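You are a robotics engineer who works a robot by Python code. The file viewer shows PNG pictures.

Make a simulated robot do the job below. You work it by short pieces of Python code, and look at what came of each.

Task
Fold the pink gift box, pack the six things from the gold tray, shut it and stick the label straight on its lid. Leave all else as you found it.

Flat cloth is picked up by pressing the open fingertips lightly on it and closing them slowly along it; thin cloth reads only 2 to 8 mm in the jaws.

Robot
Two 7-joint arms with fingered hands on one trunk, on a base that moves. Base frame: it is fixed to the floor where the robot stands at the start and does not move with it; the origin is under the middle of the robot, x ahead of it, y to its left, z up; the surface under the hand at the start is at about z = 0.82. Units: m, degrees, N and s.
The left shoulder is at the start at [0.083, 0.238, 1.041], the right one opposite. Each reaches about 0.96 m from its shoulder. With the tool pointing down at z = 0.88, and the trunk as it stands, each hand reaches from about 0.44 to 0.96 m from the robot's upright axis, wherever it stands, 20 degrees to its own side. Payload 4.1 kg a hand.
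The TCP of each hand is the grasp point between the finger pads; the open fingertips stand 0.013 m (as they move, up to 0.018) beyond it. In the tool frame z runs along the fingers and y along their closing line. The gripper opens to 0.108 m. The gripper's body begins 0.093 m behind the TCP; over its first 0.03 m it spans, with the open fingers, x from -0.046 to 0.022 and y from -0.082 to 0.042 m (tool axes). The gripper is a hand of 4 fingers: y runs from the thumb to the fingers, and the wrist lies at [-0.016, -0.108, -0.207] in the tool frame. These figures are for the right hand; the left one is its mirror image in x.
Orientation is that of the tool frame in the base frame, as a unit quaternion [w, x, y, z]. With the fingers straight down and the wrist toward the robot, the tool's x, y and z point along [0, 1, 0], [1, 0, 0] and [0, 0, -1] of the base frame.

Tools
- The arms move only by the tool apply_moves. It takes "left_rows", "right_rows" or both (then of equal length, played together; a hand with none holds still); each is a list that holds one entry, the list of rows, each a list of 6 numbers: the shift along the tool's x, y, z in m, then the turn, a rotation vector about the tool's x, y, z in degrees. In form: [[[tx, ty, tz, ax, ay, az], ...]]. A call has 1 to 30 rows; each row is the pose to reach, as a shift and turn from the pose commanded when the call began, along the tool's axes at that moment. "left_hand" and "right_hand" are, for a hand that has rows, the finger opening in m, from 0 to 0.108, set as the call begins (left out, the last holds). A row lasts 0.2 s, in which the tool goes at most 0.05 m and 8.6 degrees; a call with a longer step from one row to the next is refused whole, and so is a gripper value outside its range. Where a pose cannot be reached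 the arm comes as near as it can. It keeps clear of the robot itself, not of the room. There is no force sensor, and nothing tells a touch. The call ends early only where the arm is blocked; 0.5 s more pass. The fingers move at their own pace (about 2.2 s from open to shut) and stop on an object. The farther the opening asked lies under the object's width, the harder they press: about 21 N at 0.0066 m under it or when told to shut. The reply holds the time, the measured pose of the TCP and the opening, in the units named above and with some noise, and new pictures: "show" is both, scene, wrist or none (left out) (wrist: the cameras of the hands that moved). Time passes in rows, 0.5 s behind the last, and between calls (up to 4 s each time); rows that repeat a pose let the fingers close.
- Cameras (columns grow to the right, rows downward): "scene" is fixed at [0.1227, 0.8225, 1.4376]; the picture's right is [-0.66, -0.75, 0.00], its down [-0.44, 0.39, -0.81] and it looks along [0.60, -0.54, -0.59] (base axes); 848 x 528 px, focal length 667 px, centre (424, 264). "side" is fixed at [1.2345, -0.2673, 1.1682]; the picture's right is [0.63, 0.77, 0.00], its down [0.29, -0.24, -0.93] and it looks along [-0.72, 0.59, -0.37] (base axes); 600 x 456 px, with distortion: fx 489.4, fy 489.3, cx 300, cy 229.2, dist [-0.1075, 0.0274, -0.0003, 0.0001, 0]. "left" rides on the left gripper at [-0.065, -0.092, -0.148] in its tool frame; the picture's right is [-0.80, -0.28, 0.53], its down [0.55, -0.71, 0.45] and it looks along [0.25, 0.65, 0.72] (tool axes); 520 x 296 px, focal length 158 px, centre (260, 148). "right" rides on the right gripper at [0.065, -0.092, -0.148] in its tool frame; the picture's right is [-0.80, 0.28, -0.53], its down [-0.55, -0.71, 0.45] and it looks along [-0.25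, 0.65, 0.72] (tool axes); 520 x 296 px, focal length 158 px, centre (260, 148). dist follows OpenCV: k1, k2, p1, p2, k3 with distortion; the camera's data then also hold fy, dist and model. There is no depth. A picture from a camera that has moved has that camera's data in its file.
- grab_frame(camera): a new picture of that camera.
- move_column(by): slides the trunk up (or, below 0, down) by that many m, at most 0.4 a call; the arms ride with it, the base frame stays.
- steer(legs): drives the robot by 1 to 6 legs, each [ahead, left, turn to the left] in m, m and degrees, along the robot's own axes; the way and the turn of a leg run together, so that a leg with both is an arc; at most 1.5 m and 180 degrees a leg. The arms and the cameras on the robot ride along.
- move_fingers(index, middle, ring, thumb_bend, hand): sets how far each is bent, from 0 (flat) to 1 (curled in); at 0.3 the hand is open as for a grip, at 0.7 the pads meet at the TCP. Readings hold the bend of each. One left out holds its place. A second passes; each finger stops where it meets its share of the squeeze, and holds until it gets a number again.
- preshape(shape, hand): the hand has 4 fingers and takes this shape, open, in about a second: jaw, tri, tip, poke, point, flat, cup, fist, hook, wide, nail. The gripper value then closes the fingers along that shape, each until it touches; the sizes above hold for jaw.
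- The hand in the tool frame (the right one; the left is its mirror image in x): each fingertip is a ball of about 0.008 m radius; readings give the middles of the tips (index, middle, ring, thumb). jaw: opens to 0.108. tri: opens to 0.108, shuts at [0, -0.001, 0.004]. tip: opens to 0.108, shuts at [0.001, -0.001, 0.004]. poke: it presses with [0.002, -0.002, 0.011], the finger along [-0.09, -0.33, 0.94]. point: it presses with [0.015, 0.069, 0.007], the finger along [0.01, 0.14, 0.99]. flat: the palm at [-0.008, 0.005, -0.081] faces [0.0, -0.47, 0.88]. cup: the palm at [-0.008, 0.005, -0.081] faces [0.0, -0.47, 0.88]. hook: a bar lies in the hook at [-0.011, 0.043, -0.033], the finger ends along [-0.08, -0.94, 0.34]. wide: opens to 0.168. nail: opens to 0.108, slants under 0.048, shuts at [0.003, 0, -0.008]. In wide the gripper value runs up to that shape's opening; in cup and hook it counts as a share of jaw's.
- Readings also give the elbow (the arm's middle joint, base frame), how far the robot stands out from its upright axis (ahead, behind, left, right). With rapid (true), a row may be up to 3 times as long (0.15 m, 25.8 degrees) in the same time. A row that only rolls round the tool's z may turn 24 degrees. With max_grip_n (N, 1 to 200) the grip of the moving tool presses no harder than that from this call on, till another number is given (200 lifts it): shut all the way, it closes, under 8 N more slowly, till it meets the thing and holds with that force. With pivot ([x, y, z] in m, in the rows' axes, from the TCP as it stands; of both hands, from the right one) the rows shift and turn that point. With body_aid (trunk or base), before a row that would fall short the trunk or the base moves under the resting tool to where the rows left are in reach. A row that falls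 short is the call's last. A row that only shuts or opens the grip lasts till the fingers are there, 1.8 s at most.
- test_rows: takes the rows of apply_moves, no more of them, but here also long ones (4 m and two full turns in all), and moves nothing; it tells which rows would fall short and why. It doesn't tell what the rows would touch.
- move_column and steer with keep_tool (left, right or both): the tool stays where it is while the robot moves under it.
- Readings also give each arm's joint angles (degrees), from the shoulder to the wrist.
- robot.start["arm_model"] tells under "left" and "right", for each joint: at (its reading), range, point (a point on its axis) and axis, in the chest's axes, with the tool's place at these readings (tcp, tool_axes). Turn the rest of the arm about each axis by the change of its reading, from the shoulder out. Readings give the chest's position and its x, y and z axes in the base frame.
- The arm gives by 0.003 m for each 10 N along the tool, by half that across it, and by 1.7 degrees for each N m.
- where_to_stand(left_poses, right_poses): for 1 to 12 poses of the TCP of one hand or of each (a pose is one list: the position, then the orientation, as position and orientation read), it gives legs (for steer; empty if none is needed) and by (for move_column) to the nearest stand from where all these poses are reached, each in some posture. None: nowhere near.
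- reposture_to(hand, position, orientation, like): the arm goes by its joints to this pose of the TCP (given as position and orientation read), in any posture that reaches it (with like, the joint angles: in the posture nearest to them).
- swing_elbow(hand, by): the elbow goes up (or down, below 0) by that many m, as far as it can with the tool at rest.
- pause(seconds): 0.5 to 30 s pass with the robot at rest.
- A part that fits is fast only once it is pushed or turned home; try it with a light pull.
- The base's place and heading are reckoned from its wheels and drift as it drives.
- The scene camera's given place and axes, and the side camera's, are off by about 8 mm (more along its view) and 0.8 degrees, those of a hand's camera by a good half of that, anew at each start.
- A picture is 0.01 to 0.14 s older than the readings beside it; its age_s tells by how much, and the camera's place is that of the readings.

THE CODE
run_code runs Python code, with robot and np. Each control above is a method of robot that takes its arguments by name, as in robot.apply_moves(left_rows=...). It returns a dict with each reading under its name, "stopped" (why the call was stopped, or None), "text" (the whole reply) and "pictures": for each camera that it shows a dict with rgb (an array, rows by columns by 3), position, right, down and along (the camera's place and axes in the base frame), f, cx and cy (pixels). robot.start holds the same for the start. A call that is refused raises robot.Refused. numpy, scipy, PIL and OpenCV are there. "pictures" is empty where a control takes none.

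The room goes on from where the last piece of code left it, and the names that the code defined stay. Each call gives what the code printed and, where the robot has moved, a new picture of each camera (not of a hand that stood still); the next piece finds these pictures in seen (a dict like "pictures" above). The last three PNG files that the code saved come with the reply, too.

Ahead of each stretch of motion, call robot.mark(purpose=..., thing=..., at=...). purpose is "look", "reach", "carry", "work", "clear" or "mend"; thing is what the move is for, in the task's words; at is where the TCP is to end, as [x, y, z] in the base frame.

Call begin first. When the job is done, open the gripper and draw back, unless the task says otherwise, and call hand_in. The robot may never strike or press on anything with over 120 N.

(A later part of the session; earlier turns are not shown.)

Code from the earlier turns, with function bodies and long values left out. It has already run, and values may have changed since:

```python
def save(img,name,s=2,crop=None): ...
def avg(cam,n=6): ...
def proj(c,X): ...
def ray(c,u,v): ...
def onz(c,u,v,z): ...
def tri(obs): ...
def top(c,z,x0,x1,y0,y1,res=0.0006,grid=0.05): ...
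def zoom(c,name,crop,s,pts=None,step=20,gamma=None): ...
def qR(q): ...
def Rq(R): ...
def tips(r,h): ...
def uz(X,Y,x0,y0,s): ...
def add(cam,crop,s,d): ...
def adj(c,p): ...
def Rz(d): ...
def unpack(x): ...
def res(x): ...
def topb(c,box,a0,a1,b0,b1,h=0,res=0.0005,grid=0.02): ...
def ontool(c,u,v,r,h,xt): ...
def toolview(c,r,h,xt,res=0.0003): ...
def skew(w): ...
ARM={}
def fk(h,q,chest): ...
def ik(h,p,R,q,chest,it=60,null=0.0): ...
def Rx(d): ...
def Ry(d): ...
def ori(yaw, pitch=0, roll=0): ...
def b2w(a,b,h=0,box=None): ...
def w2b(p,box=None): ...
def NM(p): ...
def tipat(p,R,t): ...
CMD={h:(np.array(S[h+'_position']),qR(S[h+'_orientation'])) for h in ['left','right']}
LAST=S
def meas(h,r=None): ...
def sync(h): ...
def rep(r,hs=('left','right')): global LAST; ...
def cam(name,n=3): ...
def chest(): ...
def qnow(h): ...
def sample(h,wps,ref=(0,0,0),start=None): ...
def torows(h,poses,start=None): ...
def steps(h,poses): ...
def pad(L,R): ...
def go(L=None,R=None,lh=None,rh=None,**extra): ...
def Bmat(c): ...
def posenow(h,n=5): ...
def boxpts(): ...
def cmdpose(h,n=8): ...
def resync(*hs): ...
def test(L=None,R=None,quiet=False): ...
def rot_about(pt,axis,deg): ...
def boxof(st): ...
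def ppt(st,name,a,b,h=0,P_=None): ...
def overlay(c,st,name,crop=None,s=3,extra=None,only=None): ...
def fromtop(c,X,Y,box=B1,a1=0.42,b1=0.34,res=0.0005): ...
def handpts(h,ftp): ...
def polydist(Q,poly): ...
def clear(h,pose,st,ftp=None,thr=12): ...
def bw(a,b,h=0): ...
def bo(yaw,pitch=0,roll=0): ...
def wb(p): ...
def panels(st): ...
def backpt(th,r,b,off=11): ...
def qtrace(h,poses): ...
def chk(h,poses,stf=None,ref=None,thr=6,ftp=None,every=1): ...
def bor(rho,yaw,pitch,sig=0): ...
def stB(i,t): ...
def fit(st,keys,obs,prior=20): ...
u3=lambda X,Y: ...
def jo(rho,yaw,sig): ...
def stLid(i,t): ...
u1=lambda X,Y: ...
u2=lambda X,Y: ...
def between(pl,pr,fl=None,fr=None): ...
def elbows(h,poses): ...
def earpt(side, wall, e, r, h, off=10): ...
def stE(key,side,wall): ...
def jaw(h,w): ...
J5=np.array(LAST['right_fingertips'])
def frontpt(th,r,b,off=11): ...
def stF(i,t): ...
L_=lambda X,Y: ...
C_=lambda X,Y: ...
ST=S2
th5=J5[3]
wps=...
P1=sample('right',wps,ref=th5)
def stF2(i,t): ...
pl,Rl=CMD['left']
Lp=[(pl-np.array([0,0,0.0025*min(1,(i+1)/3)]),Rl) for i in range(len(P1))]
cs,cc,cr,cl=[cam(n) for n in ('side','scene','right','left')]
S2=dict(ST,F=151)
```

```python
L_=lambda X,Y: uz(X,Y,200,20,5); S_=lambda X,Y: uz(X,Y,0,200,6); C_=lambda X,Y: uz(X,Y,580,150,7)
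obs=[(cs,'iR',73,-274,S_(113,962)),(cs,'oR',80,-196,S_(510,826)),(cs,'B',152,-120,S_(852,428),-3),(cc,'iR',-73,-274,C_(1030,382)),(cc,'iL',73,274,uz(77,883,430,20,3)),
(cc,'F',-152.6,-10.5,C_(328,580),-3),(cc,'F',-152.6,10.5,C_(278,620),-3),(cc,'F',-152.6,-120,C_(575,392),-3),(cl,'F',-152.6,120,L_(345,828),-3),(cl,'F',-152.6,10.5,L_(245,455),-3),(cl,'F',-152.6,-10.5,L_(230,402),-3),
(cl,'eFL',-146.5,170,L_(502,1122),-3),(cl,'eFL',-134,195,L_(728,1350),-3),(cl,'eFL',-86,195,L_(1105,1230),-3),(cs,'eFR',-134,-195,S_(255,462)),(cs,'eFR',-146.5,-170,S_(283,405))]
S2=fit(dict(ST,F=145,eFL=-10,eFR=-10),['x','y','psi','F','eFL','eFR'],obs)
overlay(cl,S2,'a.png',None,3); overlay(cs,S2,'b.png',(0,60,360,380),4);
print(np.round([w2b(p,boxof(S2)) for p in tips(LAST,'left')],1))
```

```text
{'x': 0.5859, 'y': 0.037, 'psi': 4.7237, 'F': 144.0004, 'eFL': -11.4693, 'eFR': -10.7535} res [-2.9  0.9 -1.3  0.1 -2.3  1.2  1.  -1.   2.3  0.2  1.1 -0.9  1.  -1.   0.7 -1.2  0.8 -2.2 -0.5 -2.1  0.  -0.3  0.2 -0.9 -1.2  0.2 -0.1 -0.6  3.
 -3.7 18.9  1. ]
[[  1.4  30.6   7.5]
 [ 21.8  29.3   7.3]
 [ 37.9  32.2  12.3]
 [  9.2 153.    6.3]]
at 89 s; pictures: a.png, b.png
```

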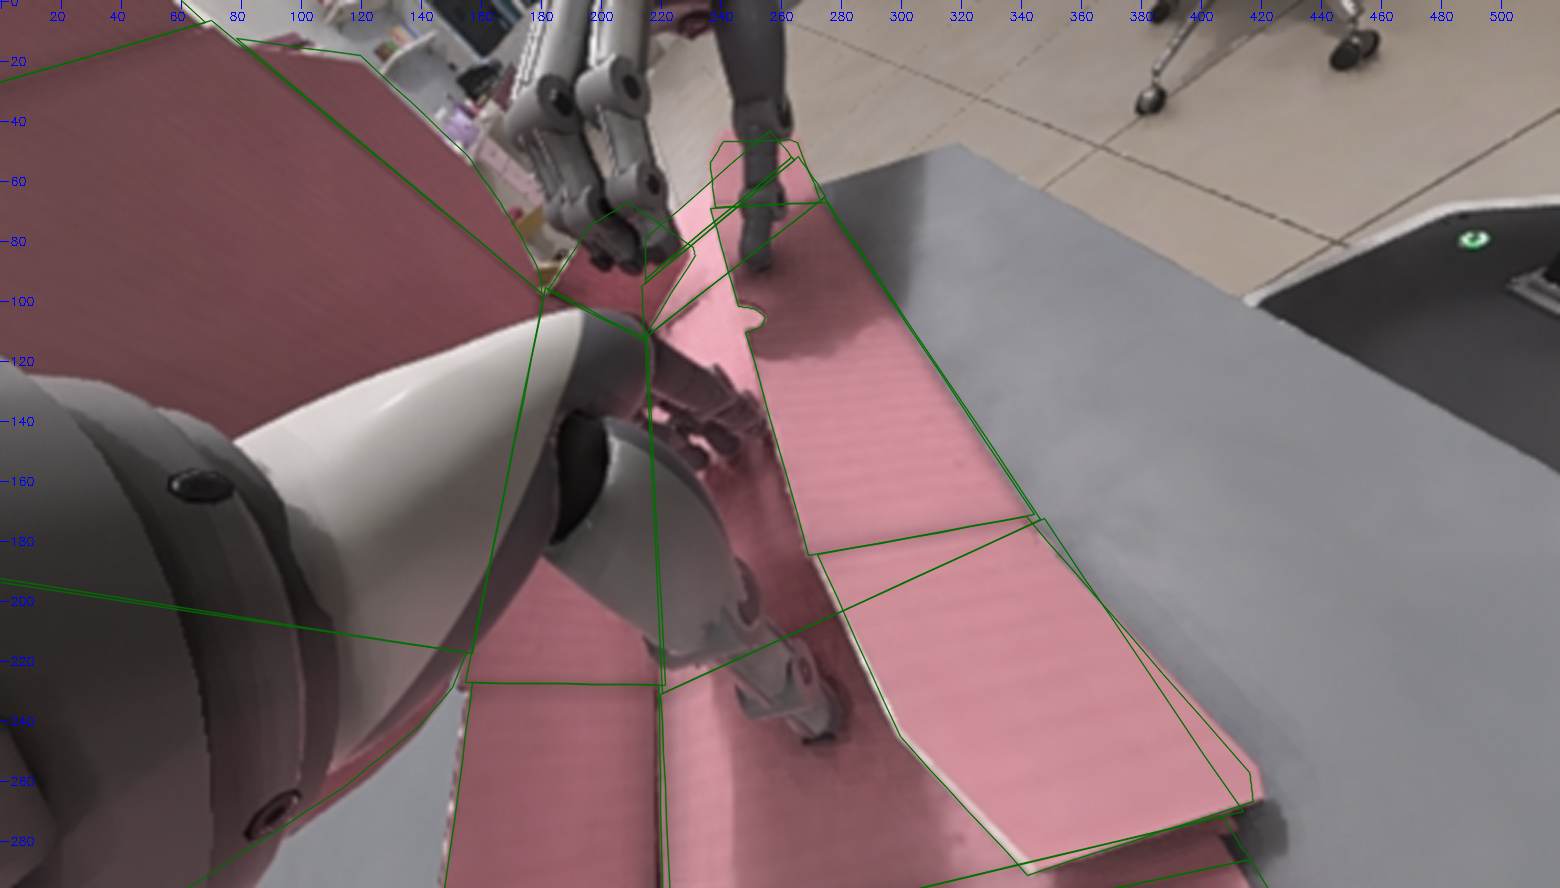

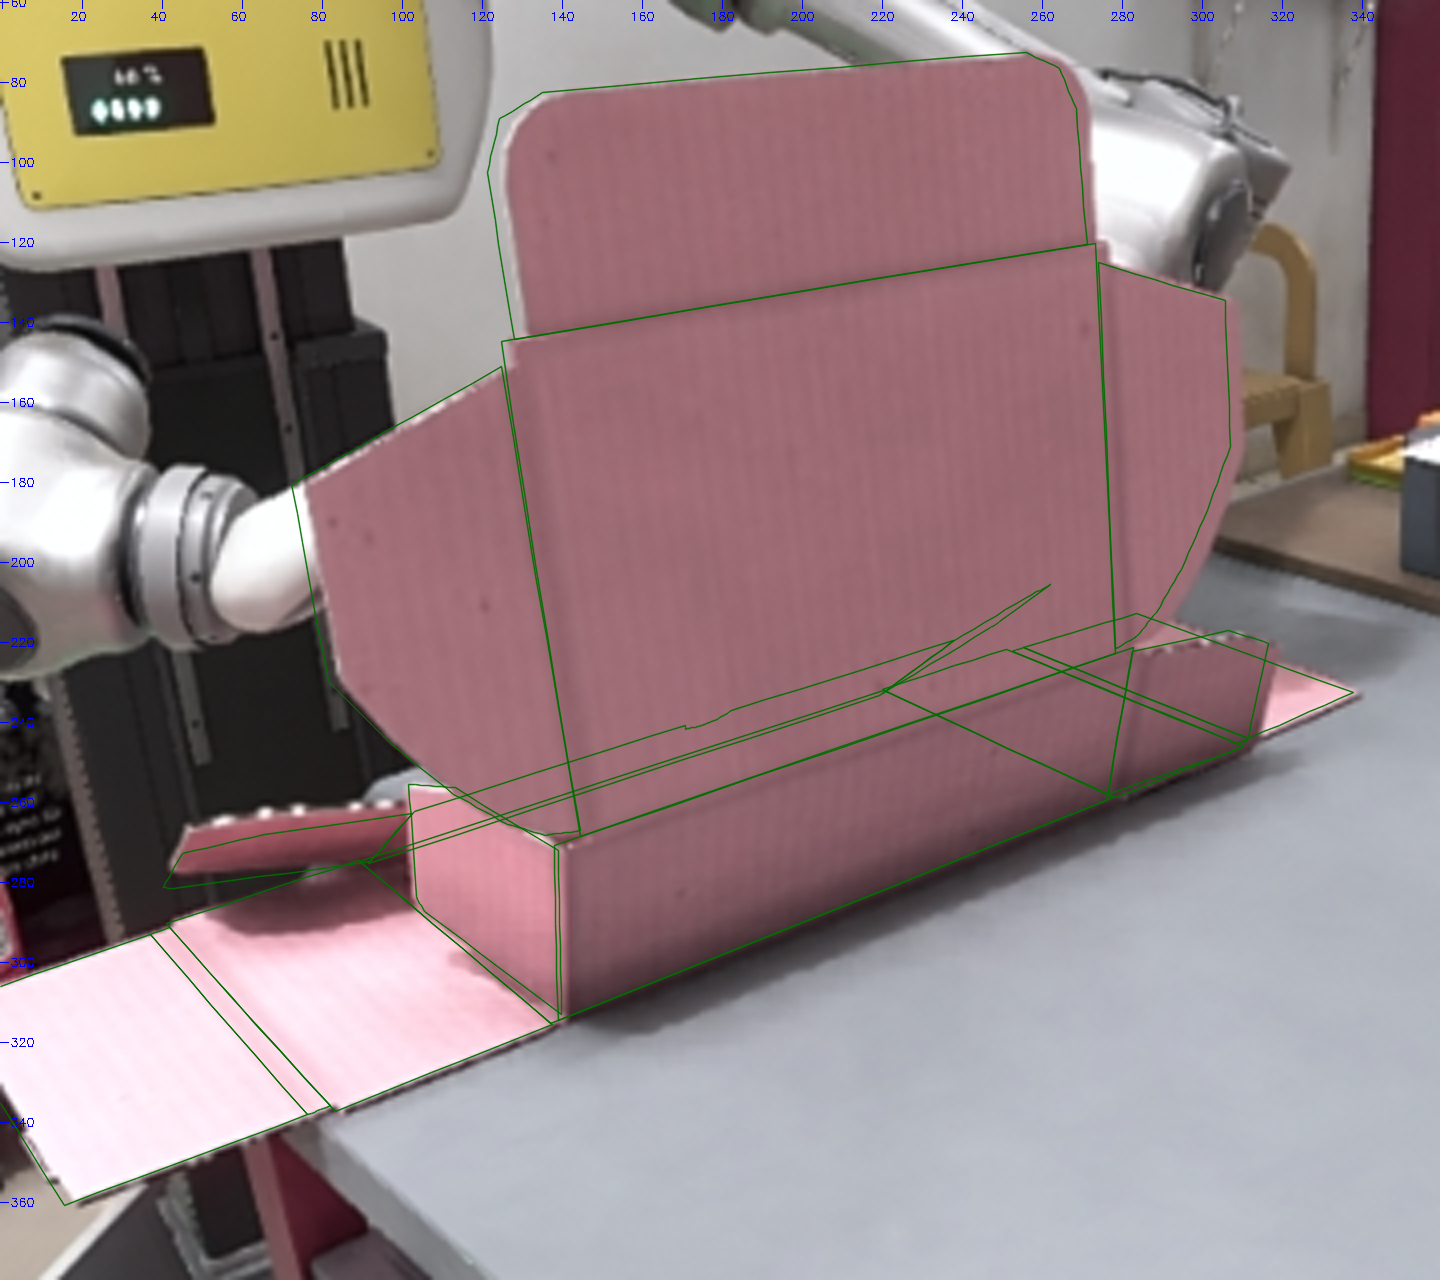

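```python
ST=dict(S2,y=S2['y']+0.0005,x=S2['x']+0.0005)
wps=[(frontpt(120,66,-50),jo(0,55,36),2),
     (frontpt(85,66,-75),jo(0,57,32),2),
     (bw(-122,-125,50),jo(0,60,31),2),
     (bw(-118,-168,38),jo(0,62,32),2)]
P1=sample('right',wps,ref=th5)
def stF2(i,t):
    s=stF(i,t); s['F']=max(s['F'],72); s['eFR']=0; return s
chk('right',P1,stF2,ref=th5,ftp=J5,thr=8)
if test(R=P1):
    robot.mark(purpose='reach',thing='right front ear of the pink gift box',at=[float(v) for v in P1[-1][0]])
    r=go(None,P1)
    cs,cc,cr,cl=[cam(n) for n in ('side','scene','right','left')]
    S2=dict(ST,F=75,eFL=0,eFR=0)
    overlay(cc,S2,'a.png',(430,20,848,400),3); overlay(cl,S2,'b.png',None,3); overlay(cs,S2,'c.png',(0,60,360,380),4)
```

```text
0 [-44 -42  53] thumb/F 2 | q [  9  14 -22 123  57 -43 -30] 
1 [-56 -50  62] thumb/F 1 | q [  7  16 -21 125  62 -41 -33] 
2 [-75 -60  63] thumb/F 1 | q [  4  19 -20 128  68 -39 -36] 
3 [-96 -75  64] thumb/F 2 | q [  2  22 -19 130  76 -37 -41] 
4 [-112  -98   58] thumb/F 4 | q [ -1  27 -16 131  86 -37 -47] 
5 [-122 -125   50]  | q [ -2  30 -12 129  98 -38 -55] 
6 [-123 -147   44]  | q [ -3  32  -9 127 104 -42 -59] 
7 [-118 -168   38]  | q [ -2  33  -6 124 109 -45 -62] 
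right 8 [0.03  3.128]
every row is in reach
t 90.6 stopped None chest [0.0028, -0.0014, 1.1861]
  right p [ 0.4865 -0.1228  0.8934] err mm [-0.2  0.4  0.3] deg [0.1 0.  0.1] w 0.0563 jaw [0.5, 0.49, 0.5, 0.48] q [-3.0, 31.2, -4.7, 124.8, 107.6, -47.1, -61.3] elb [0.0822, -0.4381, 0.8555]
at 91 s; pictures: scene, right, left, side, a.png, b.png, c.png
```

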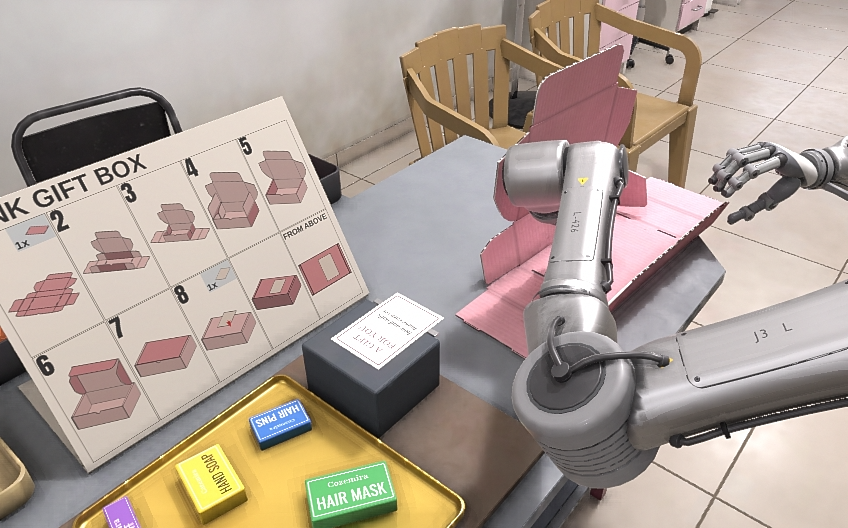

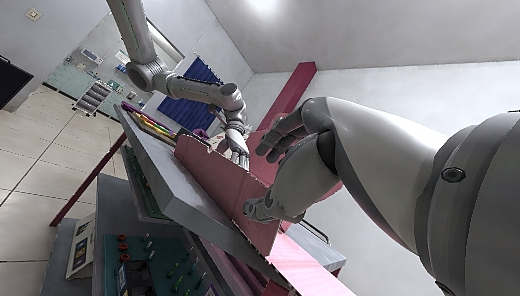

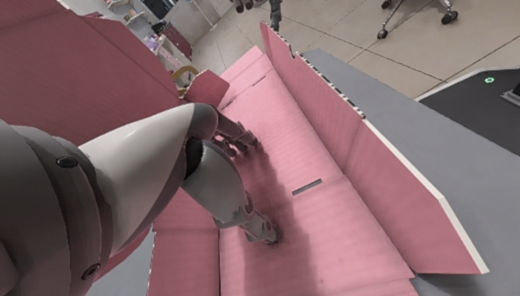

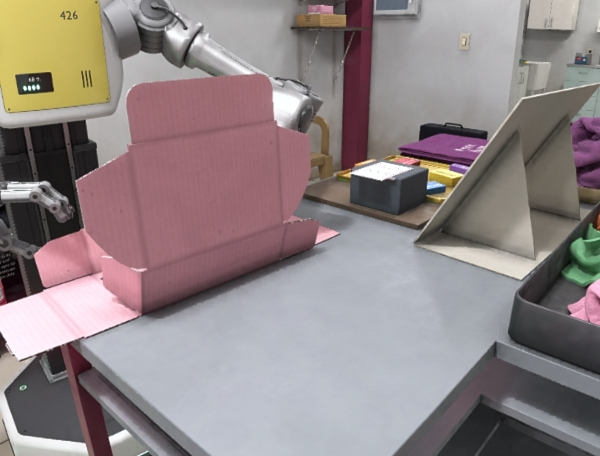

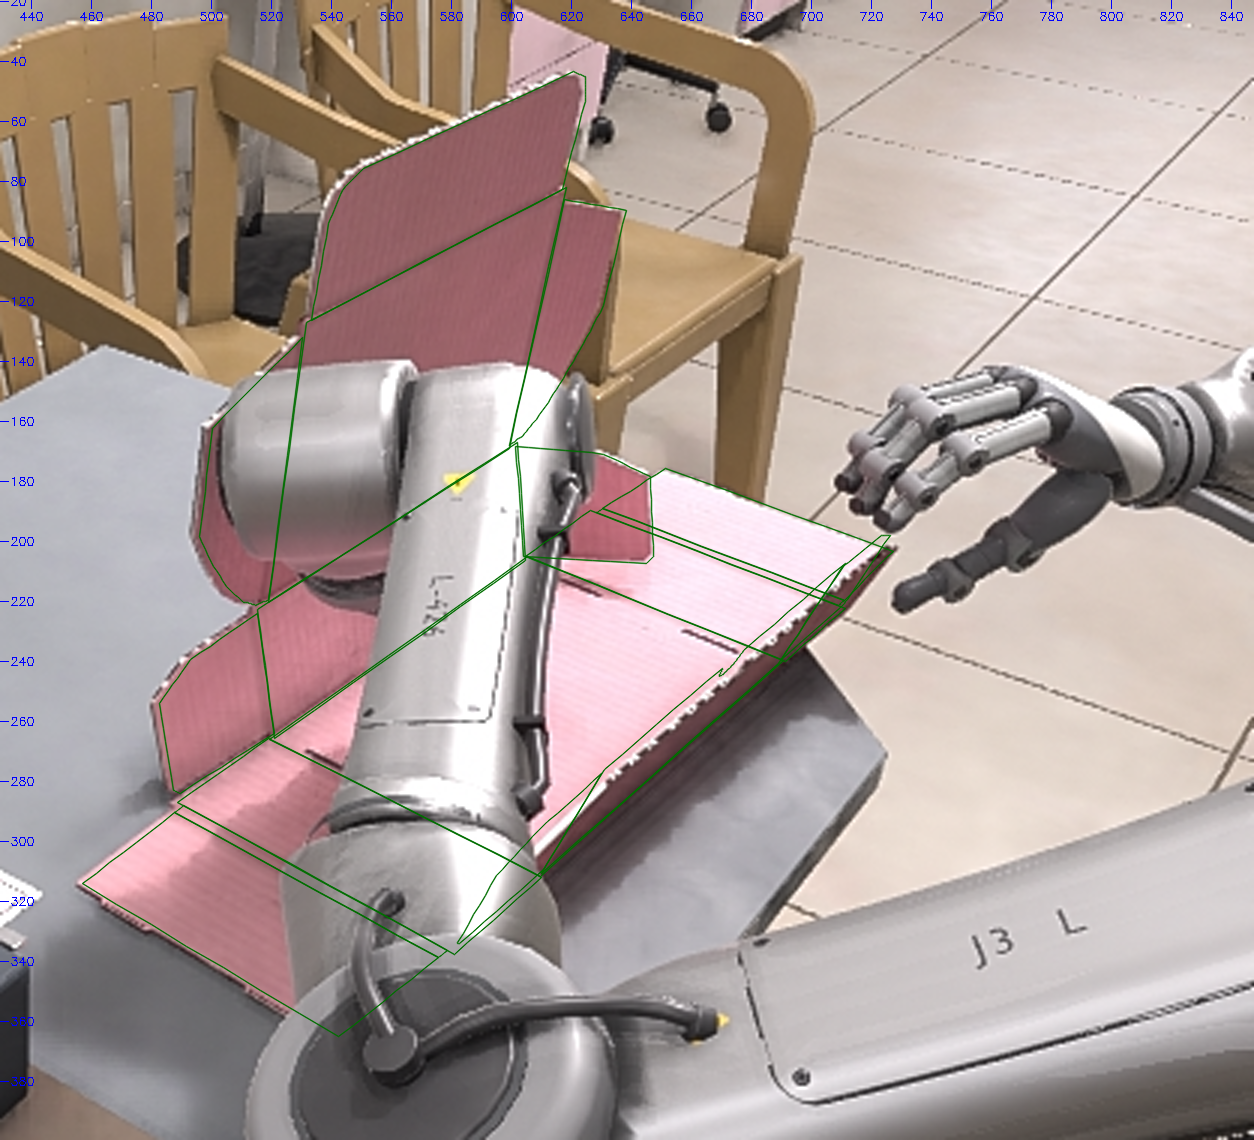

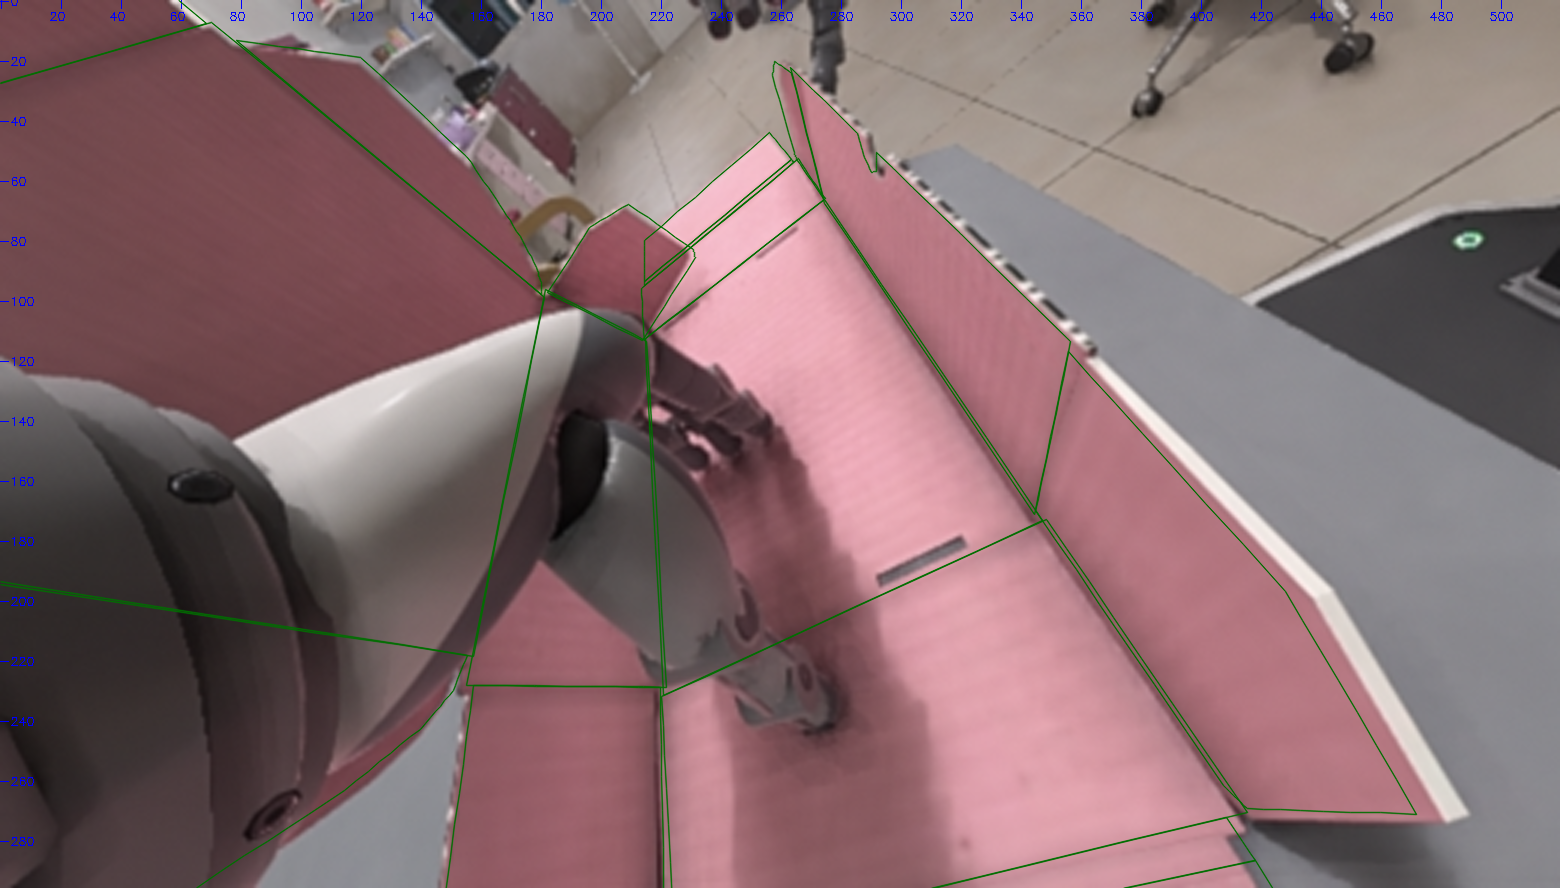

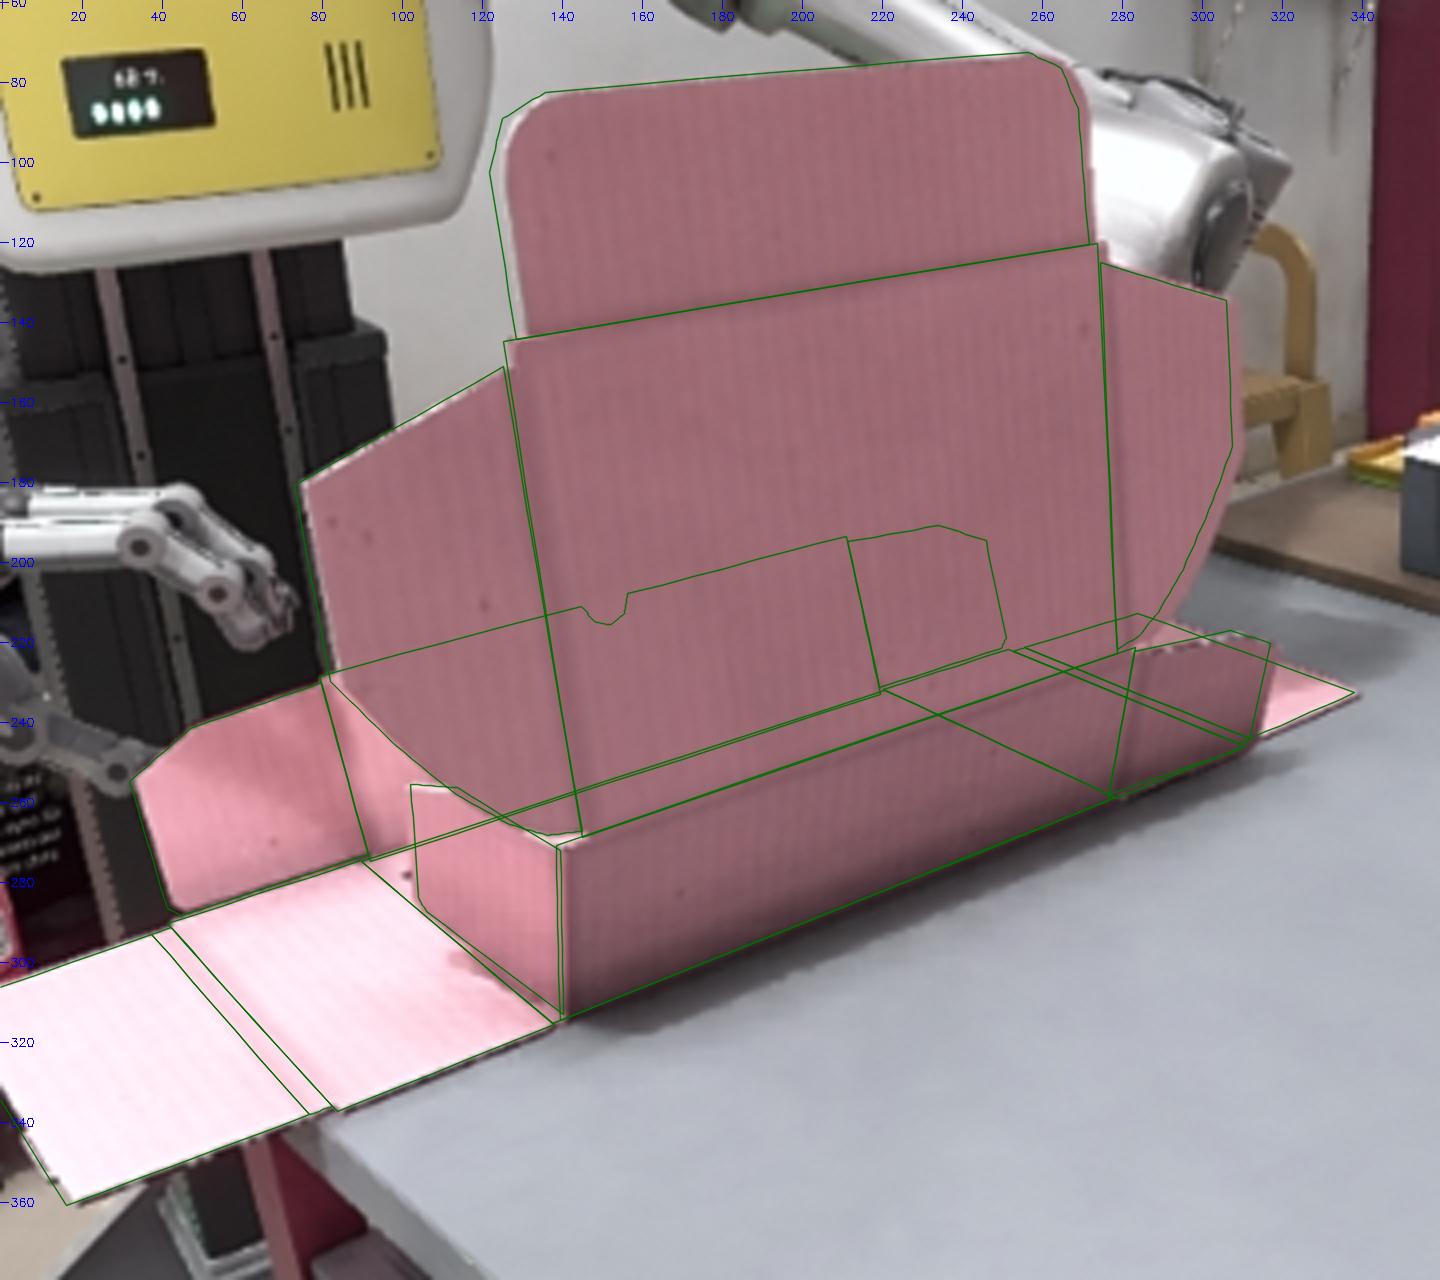

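```python
L_=lambda X,Y: uz(X,Y,0,0,3); C_=lambda X,Y: uz(X,Y,430,20,3); S_=lambda X,Y: uz(X,Y,0,60,4)
obs=[(cl,'base',-25.9,116.7,L_(880,581)),(cl,'base',-58.4,116.7,L_(965,543)),(cl,'base',-25.9,-116.7,L_(756,259)),(cl,'base',-58.4,-116.7,L_(797,228)),
(cl,'F',-152.6,120,L_(1088,352)),(cl,'eFL',-146.5,170,L_(1320,597)),(cl,'eFL',-134,195,L_(1448,821)),(cl,'iR',-73.5,-274,L_(769,134)),
(cc,'iL',73,274,C_(77,883)),(cc,'base',-25.9,-116.7,C_(682,631)),(cc,'base',-58.4,-116.7,C_(738,652)),(cc,'base',25.3,-116.7,C_(603,596)),(cs,'iR',73,-274,S_(74,1204)),(cs,'oR',80,-196,S_(340,1111))]
ST=fit(dict(ST,F=73,eFL=0,eFR=0),['x','y','psi','F','eFL'],obs)
wps=[(earpt(-1,-1,5,52,37),jo(0,64,32),2),
     (earpt(-1,-1,45,52,36),jo(0,70,32),3),
     (earpt(-1,-1,90,52,33),jo(0,77,34),3),
     (earpt(-1,-1,125,52,29),jo(0,82,37),2),
     (earpt(-1,-1,152,53,26),jo(0,84,40),3)]
P1=sample('right',wps,ref=th5)
chk('right',P1,stE('eFR',-1,-1),ref=th5,ftp=J5,thr=10)
print([between(CMD['left'],p,None,J5) for p in P1])
test(R=P1)
```

```text
{'x': 0.5886, 'y': 0.039, 'psi': 4.49, 'F': 71.0053, 'eFL': -1.539} res [-0.6 -0.1 -0.1 -0.9  0.5 -0.5  0.2 -0.5 -0.2 -2.3 -1.   0.1  1.   1.1 -0.1 -0.2 -0.5 -0.6  0.1 -1.  -0.3 -0.5 -1.1 -0.7 -0.8  0.4  0.5  0.2]
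0 [-101 -171   37] thumb/eFR 9 | q [  0  31  -5 121 108 -48 -62] 
1 [ -85 -173   37] thumb/eFR -2 | q [  3  31  -5 118 109 -50 -63] 
2 [ -72 -172   37] thumb/eFR -2 | q [  6  30  -5 114 111 -52 -64] 
3 [ -60 -169   36] thumb/eFR -1 | q [  9  30  -6 111 113 -55 -65] 
4 [ -50 -164   36] thumb/eFR -1 | q [ 11  29  -6 108 114 -57 -66] 
5 [ -41 -156   35] thumb/eFR -1 | q [ 14  29  -8 105 114 -59 -66] 
6 [ -32 -144   34] thumb/eFR 0 | q [ 16  28  -9 103 114 -60 -66] 
7 [ -28 -130   33] thumb/eFR 1 | q [ 18  28 -11 101 114 -61 -66] 
8 [ -29 -113   31] thumb/eFR 1 | q [ 20  27 -13 101 113 -62 -66] 
9 [-32 -98  29] thumb/eFR 1 | q [ 22  27 -15 100 112 -63 -65] 
10 [-35 -89  28] thumb/eFR 1 | q [ 22  27 -16 101 110 -62 -64] 
11 [-40 -82  27] thumb/eFR 2 | q [ 22  27 -18 102 109 -62 -63] 
12 [-46 -78  26] thumb/eFR 2 | q [ 22  27 -19 104 108 -61 -62] 
[178, 172, 165, 158, 150, 139, 124, 109, 91, 77, 69, 62, 60]
right 13 [0.018 2.915]
every row is in reach
at 91 s; pictures: scene, side
```

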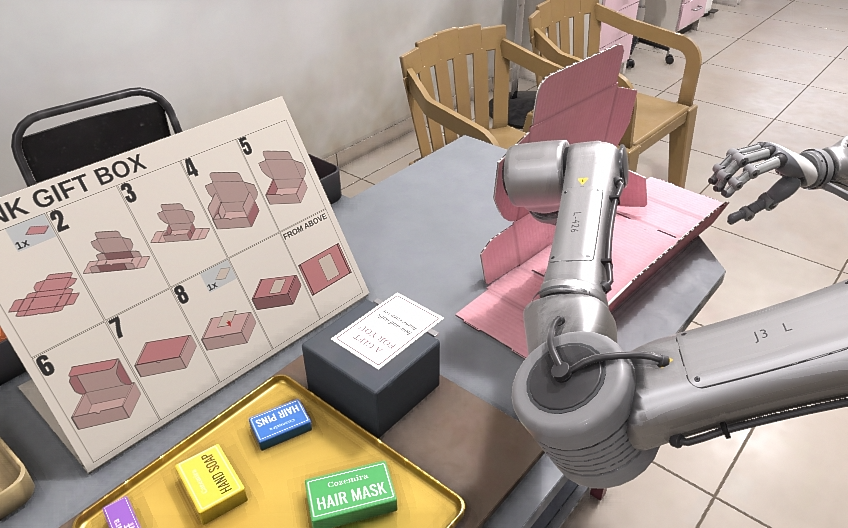

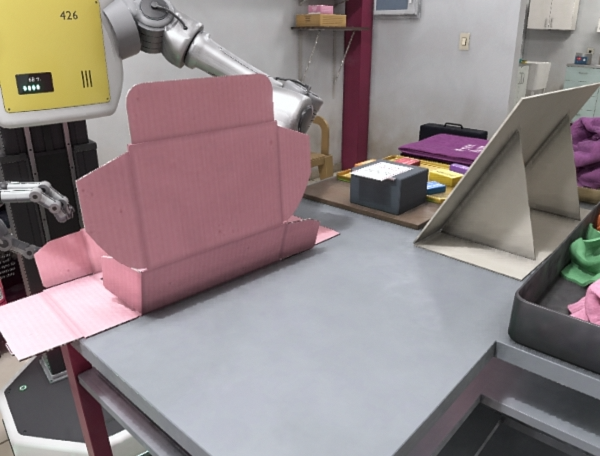

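```python
print(ARM['right']['lim'].T)
mf5=J5[1]
wps=[(earpt(-1,-1,5,52,37),jo(0,64,32),1),
     (earpt(-1,-1,45,52,36),jo(0,70,32),2),
     (earpt(-1,-1,90,52,33),jo(0,77,34),2),
     (earpt(-1,-1,125,52,30),jo(0,82,37),2),
     (earpt(-1,-1,158,54,27),jo(0,84,40),3)]
P1=sample('right',wps,ref=th5)
wps=[(bw(-40,-100,32),jo(0,83,37),2),
     (bw(-32,-190,40),jo(0,78,27),2),
     (bw(-30,-280,30),jo(0,74,16),2),
     (bw(-30,-312,-30),jo(0,72,8),2),
     (bw(-28,-306,-88),jo(0,72,4),2),
     (bw(-22,-262,-90),jo(0,74,3),2)]
P2=sample('right',wps,ref=th5,start=P1[-1])
S2=dict(ST,eFR=75)
chk('right',P1+P2,lambda i,t:stE('eFR',-1,-1)(i,t) if i<len(P1)+2 else S2,ref=th5,ftp=J5,thr=12)
print(np.round(wb(P2[-1][0]+J5@P2[-1][1].T)))
print(np.round(elbows('right',P1+P2)[-8:],2))
test(R=P1+P2)
```

```text
[[ -66.  -23. -147.    2. -164. -115. -172.]
 [ 170.  147.  147.  144.  164.  115.  172.]]
0 [ -85 -173   37] thumb/eFR -2 | q [  3  31  -5 118 109 -50 -63] 
1 [ -65 -171   37] thumb/eFR -1 | q [  7  30  -6 113 112 -53 -64] 
2 [ -50 -164   36] thumb/eFR -1 | q [ 11  29  -6 108 114 -57 -66] 
3 [ -36 -149   35] thumb/eFR 0 | q [ 15  29  -8 104 114 -59 -66] 
4 [ -28 -130   33] thumb/eFR 1 | q [ 18  28 -11 101 114 -61 -67] 
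5 [ -29 -113   31] thumb/eFR 1 | q [ 20  27 -13 101 113 -62 -66] 
6 [-32 -98  30] thumb/eFR 1 | q [ 22  27 -15 100 112 -63 -65] 
7 [-36 -88  29] thumb/eFR 2 | q [ 22  27 -17 102 110 -62 -64] 
8 [-42 -79  28] thumb/eFR 2 | q [ 22  27 -18 103 109 -61 -62] 
9 [-50 -74  27] thumb/eFR 2 | q [ 22  27 -19 105 108 -61 -61] 
10 [-45 -82  29] thumb/eFR 2 | q [ 22  27 -17 103 110 -61 -63] 
11 [ -40 -100   32] thumb/eFR 2 | q [ 21  28 -15 102 113 -63 -65] 
12 [ -35 -139   37] thumb/eFR -5 | q [ 19  28  -9  99 119 -66 -69] 
13 [ -32 -190   40]  | q [ 17  29  -3  94 126 -71 -74] 
14 [ -30 -240   37]  | q [ 16  30   3  86 132 -77 -79] 
15 [ -30 -280   30]  | q [ 16  29   8  78 137 -83 -83] 
16 [ -30 -302    5]  | q [ 18  28  10  68 139 -90 -88] 
17 [ -30 -312  -30]  | q [ 21  26  12  54 139 -98 -95] 
18 [ -29 -310  -66]  | q [  27   25   13   37  136 -107 -102] 
19 [ -28 -306  -88]  | q [  38   22   52   15   96 -114 -109] ERR
20 [ -26 -291  -89] index/iR 10, middle/iR 12 | q [  38   21   52   15   95 -114 -110] ERR
21 [ -22 -262  -90] index/iR 2, middle/iR -1, ring/iR 4 | q [  38   17   51   19   95 -114 -109] ERR
[[ -31. -254.  -20.]
 [ -14. -259.  -18.]
 [   2. -268.  -18.]
 [ -22. -262.  -90.]]
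[[   0.21   -0.42    0.88 -285.05   86.19]
 [   0.21   -0.42    0.88 -284.85   77.99]
 [   0.22   -0.42    0.88 -274.73   67.88]
 [   0.24   -0.41    0.88 -253.03   54.29]
 [   0.28   -0.4     0.9  -214.67   36.88]
 [   0.33   -0.38    0.93 -161.06   15.42]
 [   0.33   -0.37    0.93 -156.93   15.42]
 [   0.33   -0.35    0.92 -153.77   19.32]]
right 22 [0.054 5.851]
right hand would fall short: row 20, 21, 22 (row 20: joint 6 at its end (1 is at the shoulder); short by 0.007 m and 1.0 degrees; the last pose is in reach with the trunk moved by -0.1 m; with body_aid the robot looks for a place from which the rows are in reach)
at 91 s; pictures: scene, side
```

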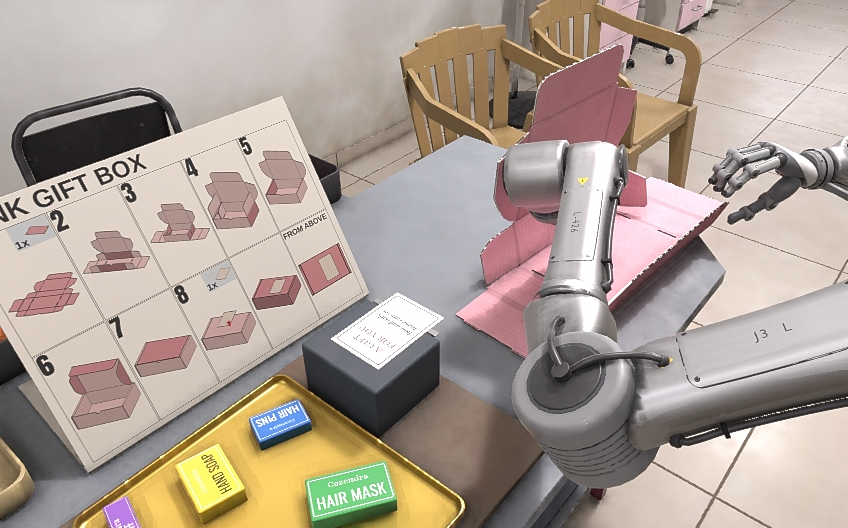

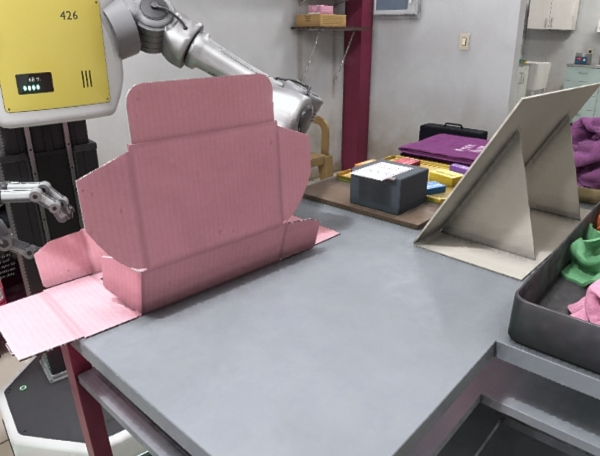

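```python
q0=qtrace('right',P1+P2[:5])[-1][:7]
for rho in (0,-25,-50):
  for yaw in (50,65,80):
    for sig in (5,20):
        R_=jo(rho,yaw,sig); p_=bw(-25,-256,-19)-R_@mf5
        Ps=sample('right',[(p_,R_,8)],start=P2[4])
        Q=qtrace('right',P1+P2[:5]+Ps)[-1]
        print(rho,yaw,sig,np.round(Q).astype(int),np.round(wb(p_+J5@R_.T)).astype(int).tolist(),clear('right',(p_,R_),S2,J5,8))
```

```text
0 50 5 [   8   14   16   67  136  -81 -109    0] [[-39, -245, -20], [-25, -256, -19], [-14, -271, -19], [-35, -258, -91]] index/iR -6, middle/iR -5, ring/iR 4
0 50 20 [  2  20  10  85 127 -66 -97   0] [[-39, -245, -20], [-25, -256, -19], [-14, -271, -18], [-47, -272, -86]] index/iR -9, middle/iR -10, ring/iR 0
0 65 5 [  18   19   13   50  137  -97 -106    0] [[-41, -249, -20], [-25, -256, -19], [-11, -268, -19], [-35, -260, -91]] index/iR -1, middle/iR -4, ring/iR 3
0 65 20 [ 12  24   7  70 130 -82 -97   0] [[-41, -249, -20], [-25, -256, -19], [-11, -268, -18], [-42, -277, -86]] index/iR -8, middle/iR -10, ring/iR -2
0 80 5 [  35   15   48   28   97 -114 -102   55] [[-42, -253, -20], [-25, -256, -19], [-8, -264, -19], [-33, -263, -91]] index/iR 2, middle/iR -3, ring/iR 2
0 80 20 [  25   27    4   49  130 -100  -99    0] [[-42, -254, -20], [-25, -256, -19], [-8, -263, -18], [-36, -281, -86]] index/iR -5, middle/iR -10, ring/iR -3
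-25 50 5 [ -1  11  13  81 139 -61 -88   0] [[-37, -245, -13], [-25, -256, -19], [-16, -270, -26], [-58, -238, -81]] index/iR -10, middle/iR -4
-25 50 20 [ -6  19   5  97 126 -44 -76   0] [[-36, -244, -13], [-25, -256, -19], [-17, -272, -25], [-68, -250, -77]] index/iR -10, middle/iR -9, ring/iR 7
-25 65 5 [  6  18  10  70 140 -74 -82   0] [[-40, -249, -13], [-25, -256, -19], [-13, -268, -26], [-61, -247, -81]] index/iR -8, middle/iR -3
-25 65 20 [  2  25   4  86 130 -60 -74   0] [[-39, -247, -13], [-25, -256, -19], [-13, -269, -25], [-68, -261, -77]] index/iR -10, middle/iR -9, ring/iR 7
-25 80 5 [ 17  23   6  54 140 -90 -79   0] [[-41, -253, -13], [-25, -256, -19], [-10, -264, -26], [-62, -257, -81]] index/iR -6, middle/iR -2
-25 80 20 [ 12  28   2  71 133 -78 -73   0] [[-41, -251, -13], [-25, -256, -19], [-10, -266, -25], [-65, -272, -77]] index/iR -10, middle/iR -9, ring/iR 4
-50 50 5 [ -9  13   5  97 137 -36 -65   0] [[-34, -247, -7], [-25, -256, -19], [-20, -268, -33], [-74, -222, -60]] index/iR -9, middle/iR 0
-50 50 20 [ -9  30 -10 111 121 -11 -46   0] [[-32, -245, -7], [-25, -256, -19], [-22, -270, -31], [-81, -230, -57]] index/iR -8, middle/iR -6
-50 65 5 [ -3  21   3  88 139 -49 -58   0] [[-36, -250, -7], [-25, -256, -19], [-17, -266, -33], [-81, -235, -60]] index/iR -9, middle/iR 1
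-50 65 20 [ -5  32  -5 102 126 -33 -46   0] [[-34, -247, -7], [-25, -256, -19], [-19, -269, -31], [-86, -245, -57]] index/iR -8, middle/iR -5
-50 80 5 [  5  27   0  77 141 -64 -53   0] [[-37, -253, -7], [-25, -256, -19], [-15, -264, -33], [-85, -251, -60]] index/iR -9, middle/iR 1
-50 80 20 [  3  34  -4  90 130 -53 -47   0] [[-36, -250, -7], [-25, -256, -19], [-15, -267, -31], [-86, -261, -57]] index/iR -8, middle/iR -6
at 91 s; pictures: none, as the robot has not moved
```

```python
def thumb_for(mid,R_): return mid+R_@(th5-mf5)
Rf=jo(-25,65,5)
wps=[(bw(-40,-100,32),jo(0,83,37),2),
     (bw(-34,-185,40),jo(-5,78,27),2),
     (bw(-42,-272,24),jo(-13,72,17),2),
     (bw(-50,-298,-35),jo(-20,68,10),2),
     (thumb_for(bw(-22,-300,-26),Rf),Rf,2),
     (thumb_for(bw(-20,-256,-30),Rf),Rf,2)]
P2=sample('right',wps,ref=th5,start=P1[-1])
S2=dict(ST,eFR=75)
chk('right',P1+P2,lambda i,t:stE('eFR',-1,-1)(i,t) if i<len(P1)+3 else S2,ref=th5,ftp=J5,thr=14)
print(np.round(wb(P2[-1][0]+J5@P2[-1][1].T)))
test(R=P1+P2)
```

```text
0 [ -85 -173   37] thumb/eFR -2 | q [  3  31  -5 118 109 -50 -63] 
1 [ -65 -171   37] thumb/eFR -1 | q [  7  30  -6 113 112 -53 -64] 
2 [ -50 -164   36] thumb/eFR -1 | q [ 11  29  -6 108 114 -57 -66] 
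3 [ -36 -149   35] thumb/eFR 0 | q [ 15  29  -8 104 114 -59 -66] 
4 [ -28 -130   33] thumb/eFR 1 | q [ 18  28 -11 101 114 -61 -67] 
5 [ -29 -113   31] thumb/eFR 1 | q [ 20  27 -13 101 113 -62 -66] 
6 [-32 -98  30] thumb/eFR 1 | q [ 22  27 -15 100 112 -63 -65] 
7 [-36 -88  29] thumb/eFR 2 | q [ 22  27 -17 102 110 -62 -64] 
8 [-42 -79  28] thumb/eFR 2 | q [ 22  27 -18 103 109 -61 -62] 
9 [-50 -74  27] thumb/F 13, thumb/eFR 2 | q [ 22  27 -19 105 108 -61 -61] 
10 [-45 -82  29] thumb/eFR 2 | q [ 22  27 -17 103 110 -61 -63] 
11 [ -40 -100   32] thumb/eFR 2 | q [ 21  28 -15 102 113 -63 -65] 
12 [ -35 -137   37] thumb/eFR 0 | q [ 19  28  -9  99 118 -64 -67] 
13 [ -34 -185   40]  | q [ 16  29  -3  96 124 -67 -69] 
14 [ -38 -234   35]  | q [ 13  30   3  92 130 -69 -71] 
15 [ -42 -272   24]  | q [ 10  29   7  87 134 -71 -72] 
16 [ -46 -290   -2] thumb/iR 7 | q [  9  27   9  81 137 -73 -74] 
17 [ -50 -298  -35]  | q [  9  25  11  74 138 -76 -77] 
18 [ -55 -296  -68] index/iR 10 | q [  9  22  12  67 139 -79 -80] 
19 [ -58 -291  -88]  | q [  9  20  13  62 140 -80 -82] 
20 [ -58 -275  -91] index/iR 12 | q [  9  19  13  63 139 -79 -83] 
21 [ -56 -247  -92] index/iR 3, middle/iR 7 | q [  8  17  11  66 139 -76 -83] 
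[[ -35. -249.  -24.]
 [ -20. -256.  -30.]
 [  -8. -268.  -37.]
 [ -56. -247.  -92.]]
right 22 [0.053 7.676]
every row is in reach
at 91 s; pictures: scene, side
```

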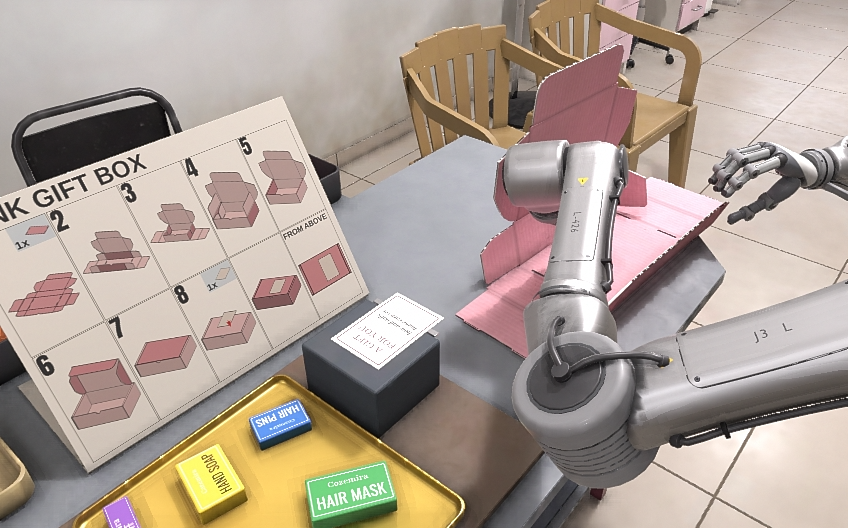

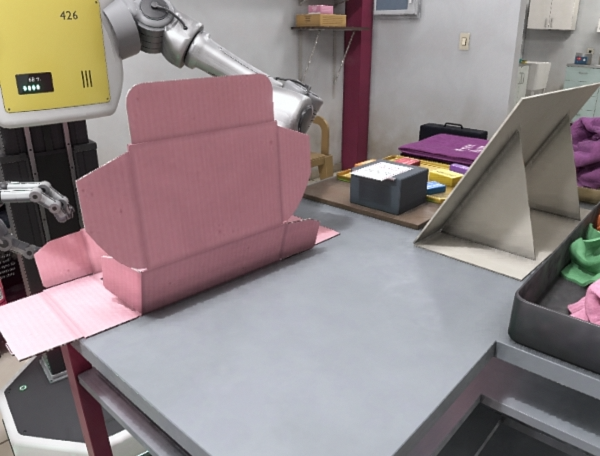

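```python
if test(R=P1,quiet=True):
    robot.mark(purpose='work',thing='right front ear of the pink gift box',at=[float(v) for v in P1[-1][0]])
    r=go(None,P1)
    cl=cam('left'); overlay(cl,dict(ST,eFR=150,F=62),'b.png',(140,0,440,200),5)
```

```text
t 93.1 stopped None chest [0.0036, -0.0003, 1.1861]
  right p [ 0.5422 -0.016   0.8806] err mm [0.4 1.4 1.2] deg [-0.1 -0.1 -0.1] w 0.0563 jaw [0.5, 0.49, 0.5, 0.48] q [21.6, 27.3, -18.9, 105.6, 107.5, -60.5, -60.6] elb [0.2461, -0.3959, 0.878]
at 93 s; pictures: scene, right, side, b.png
```

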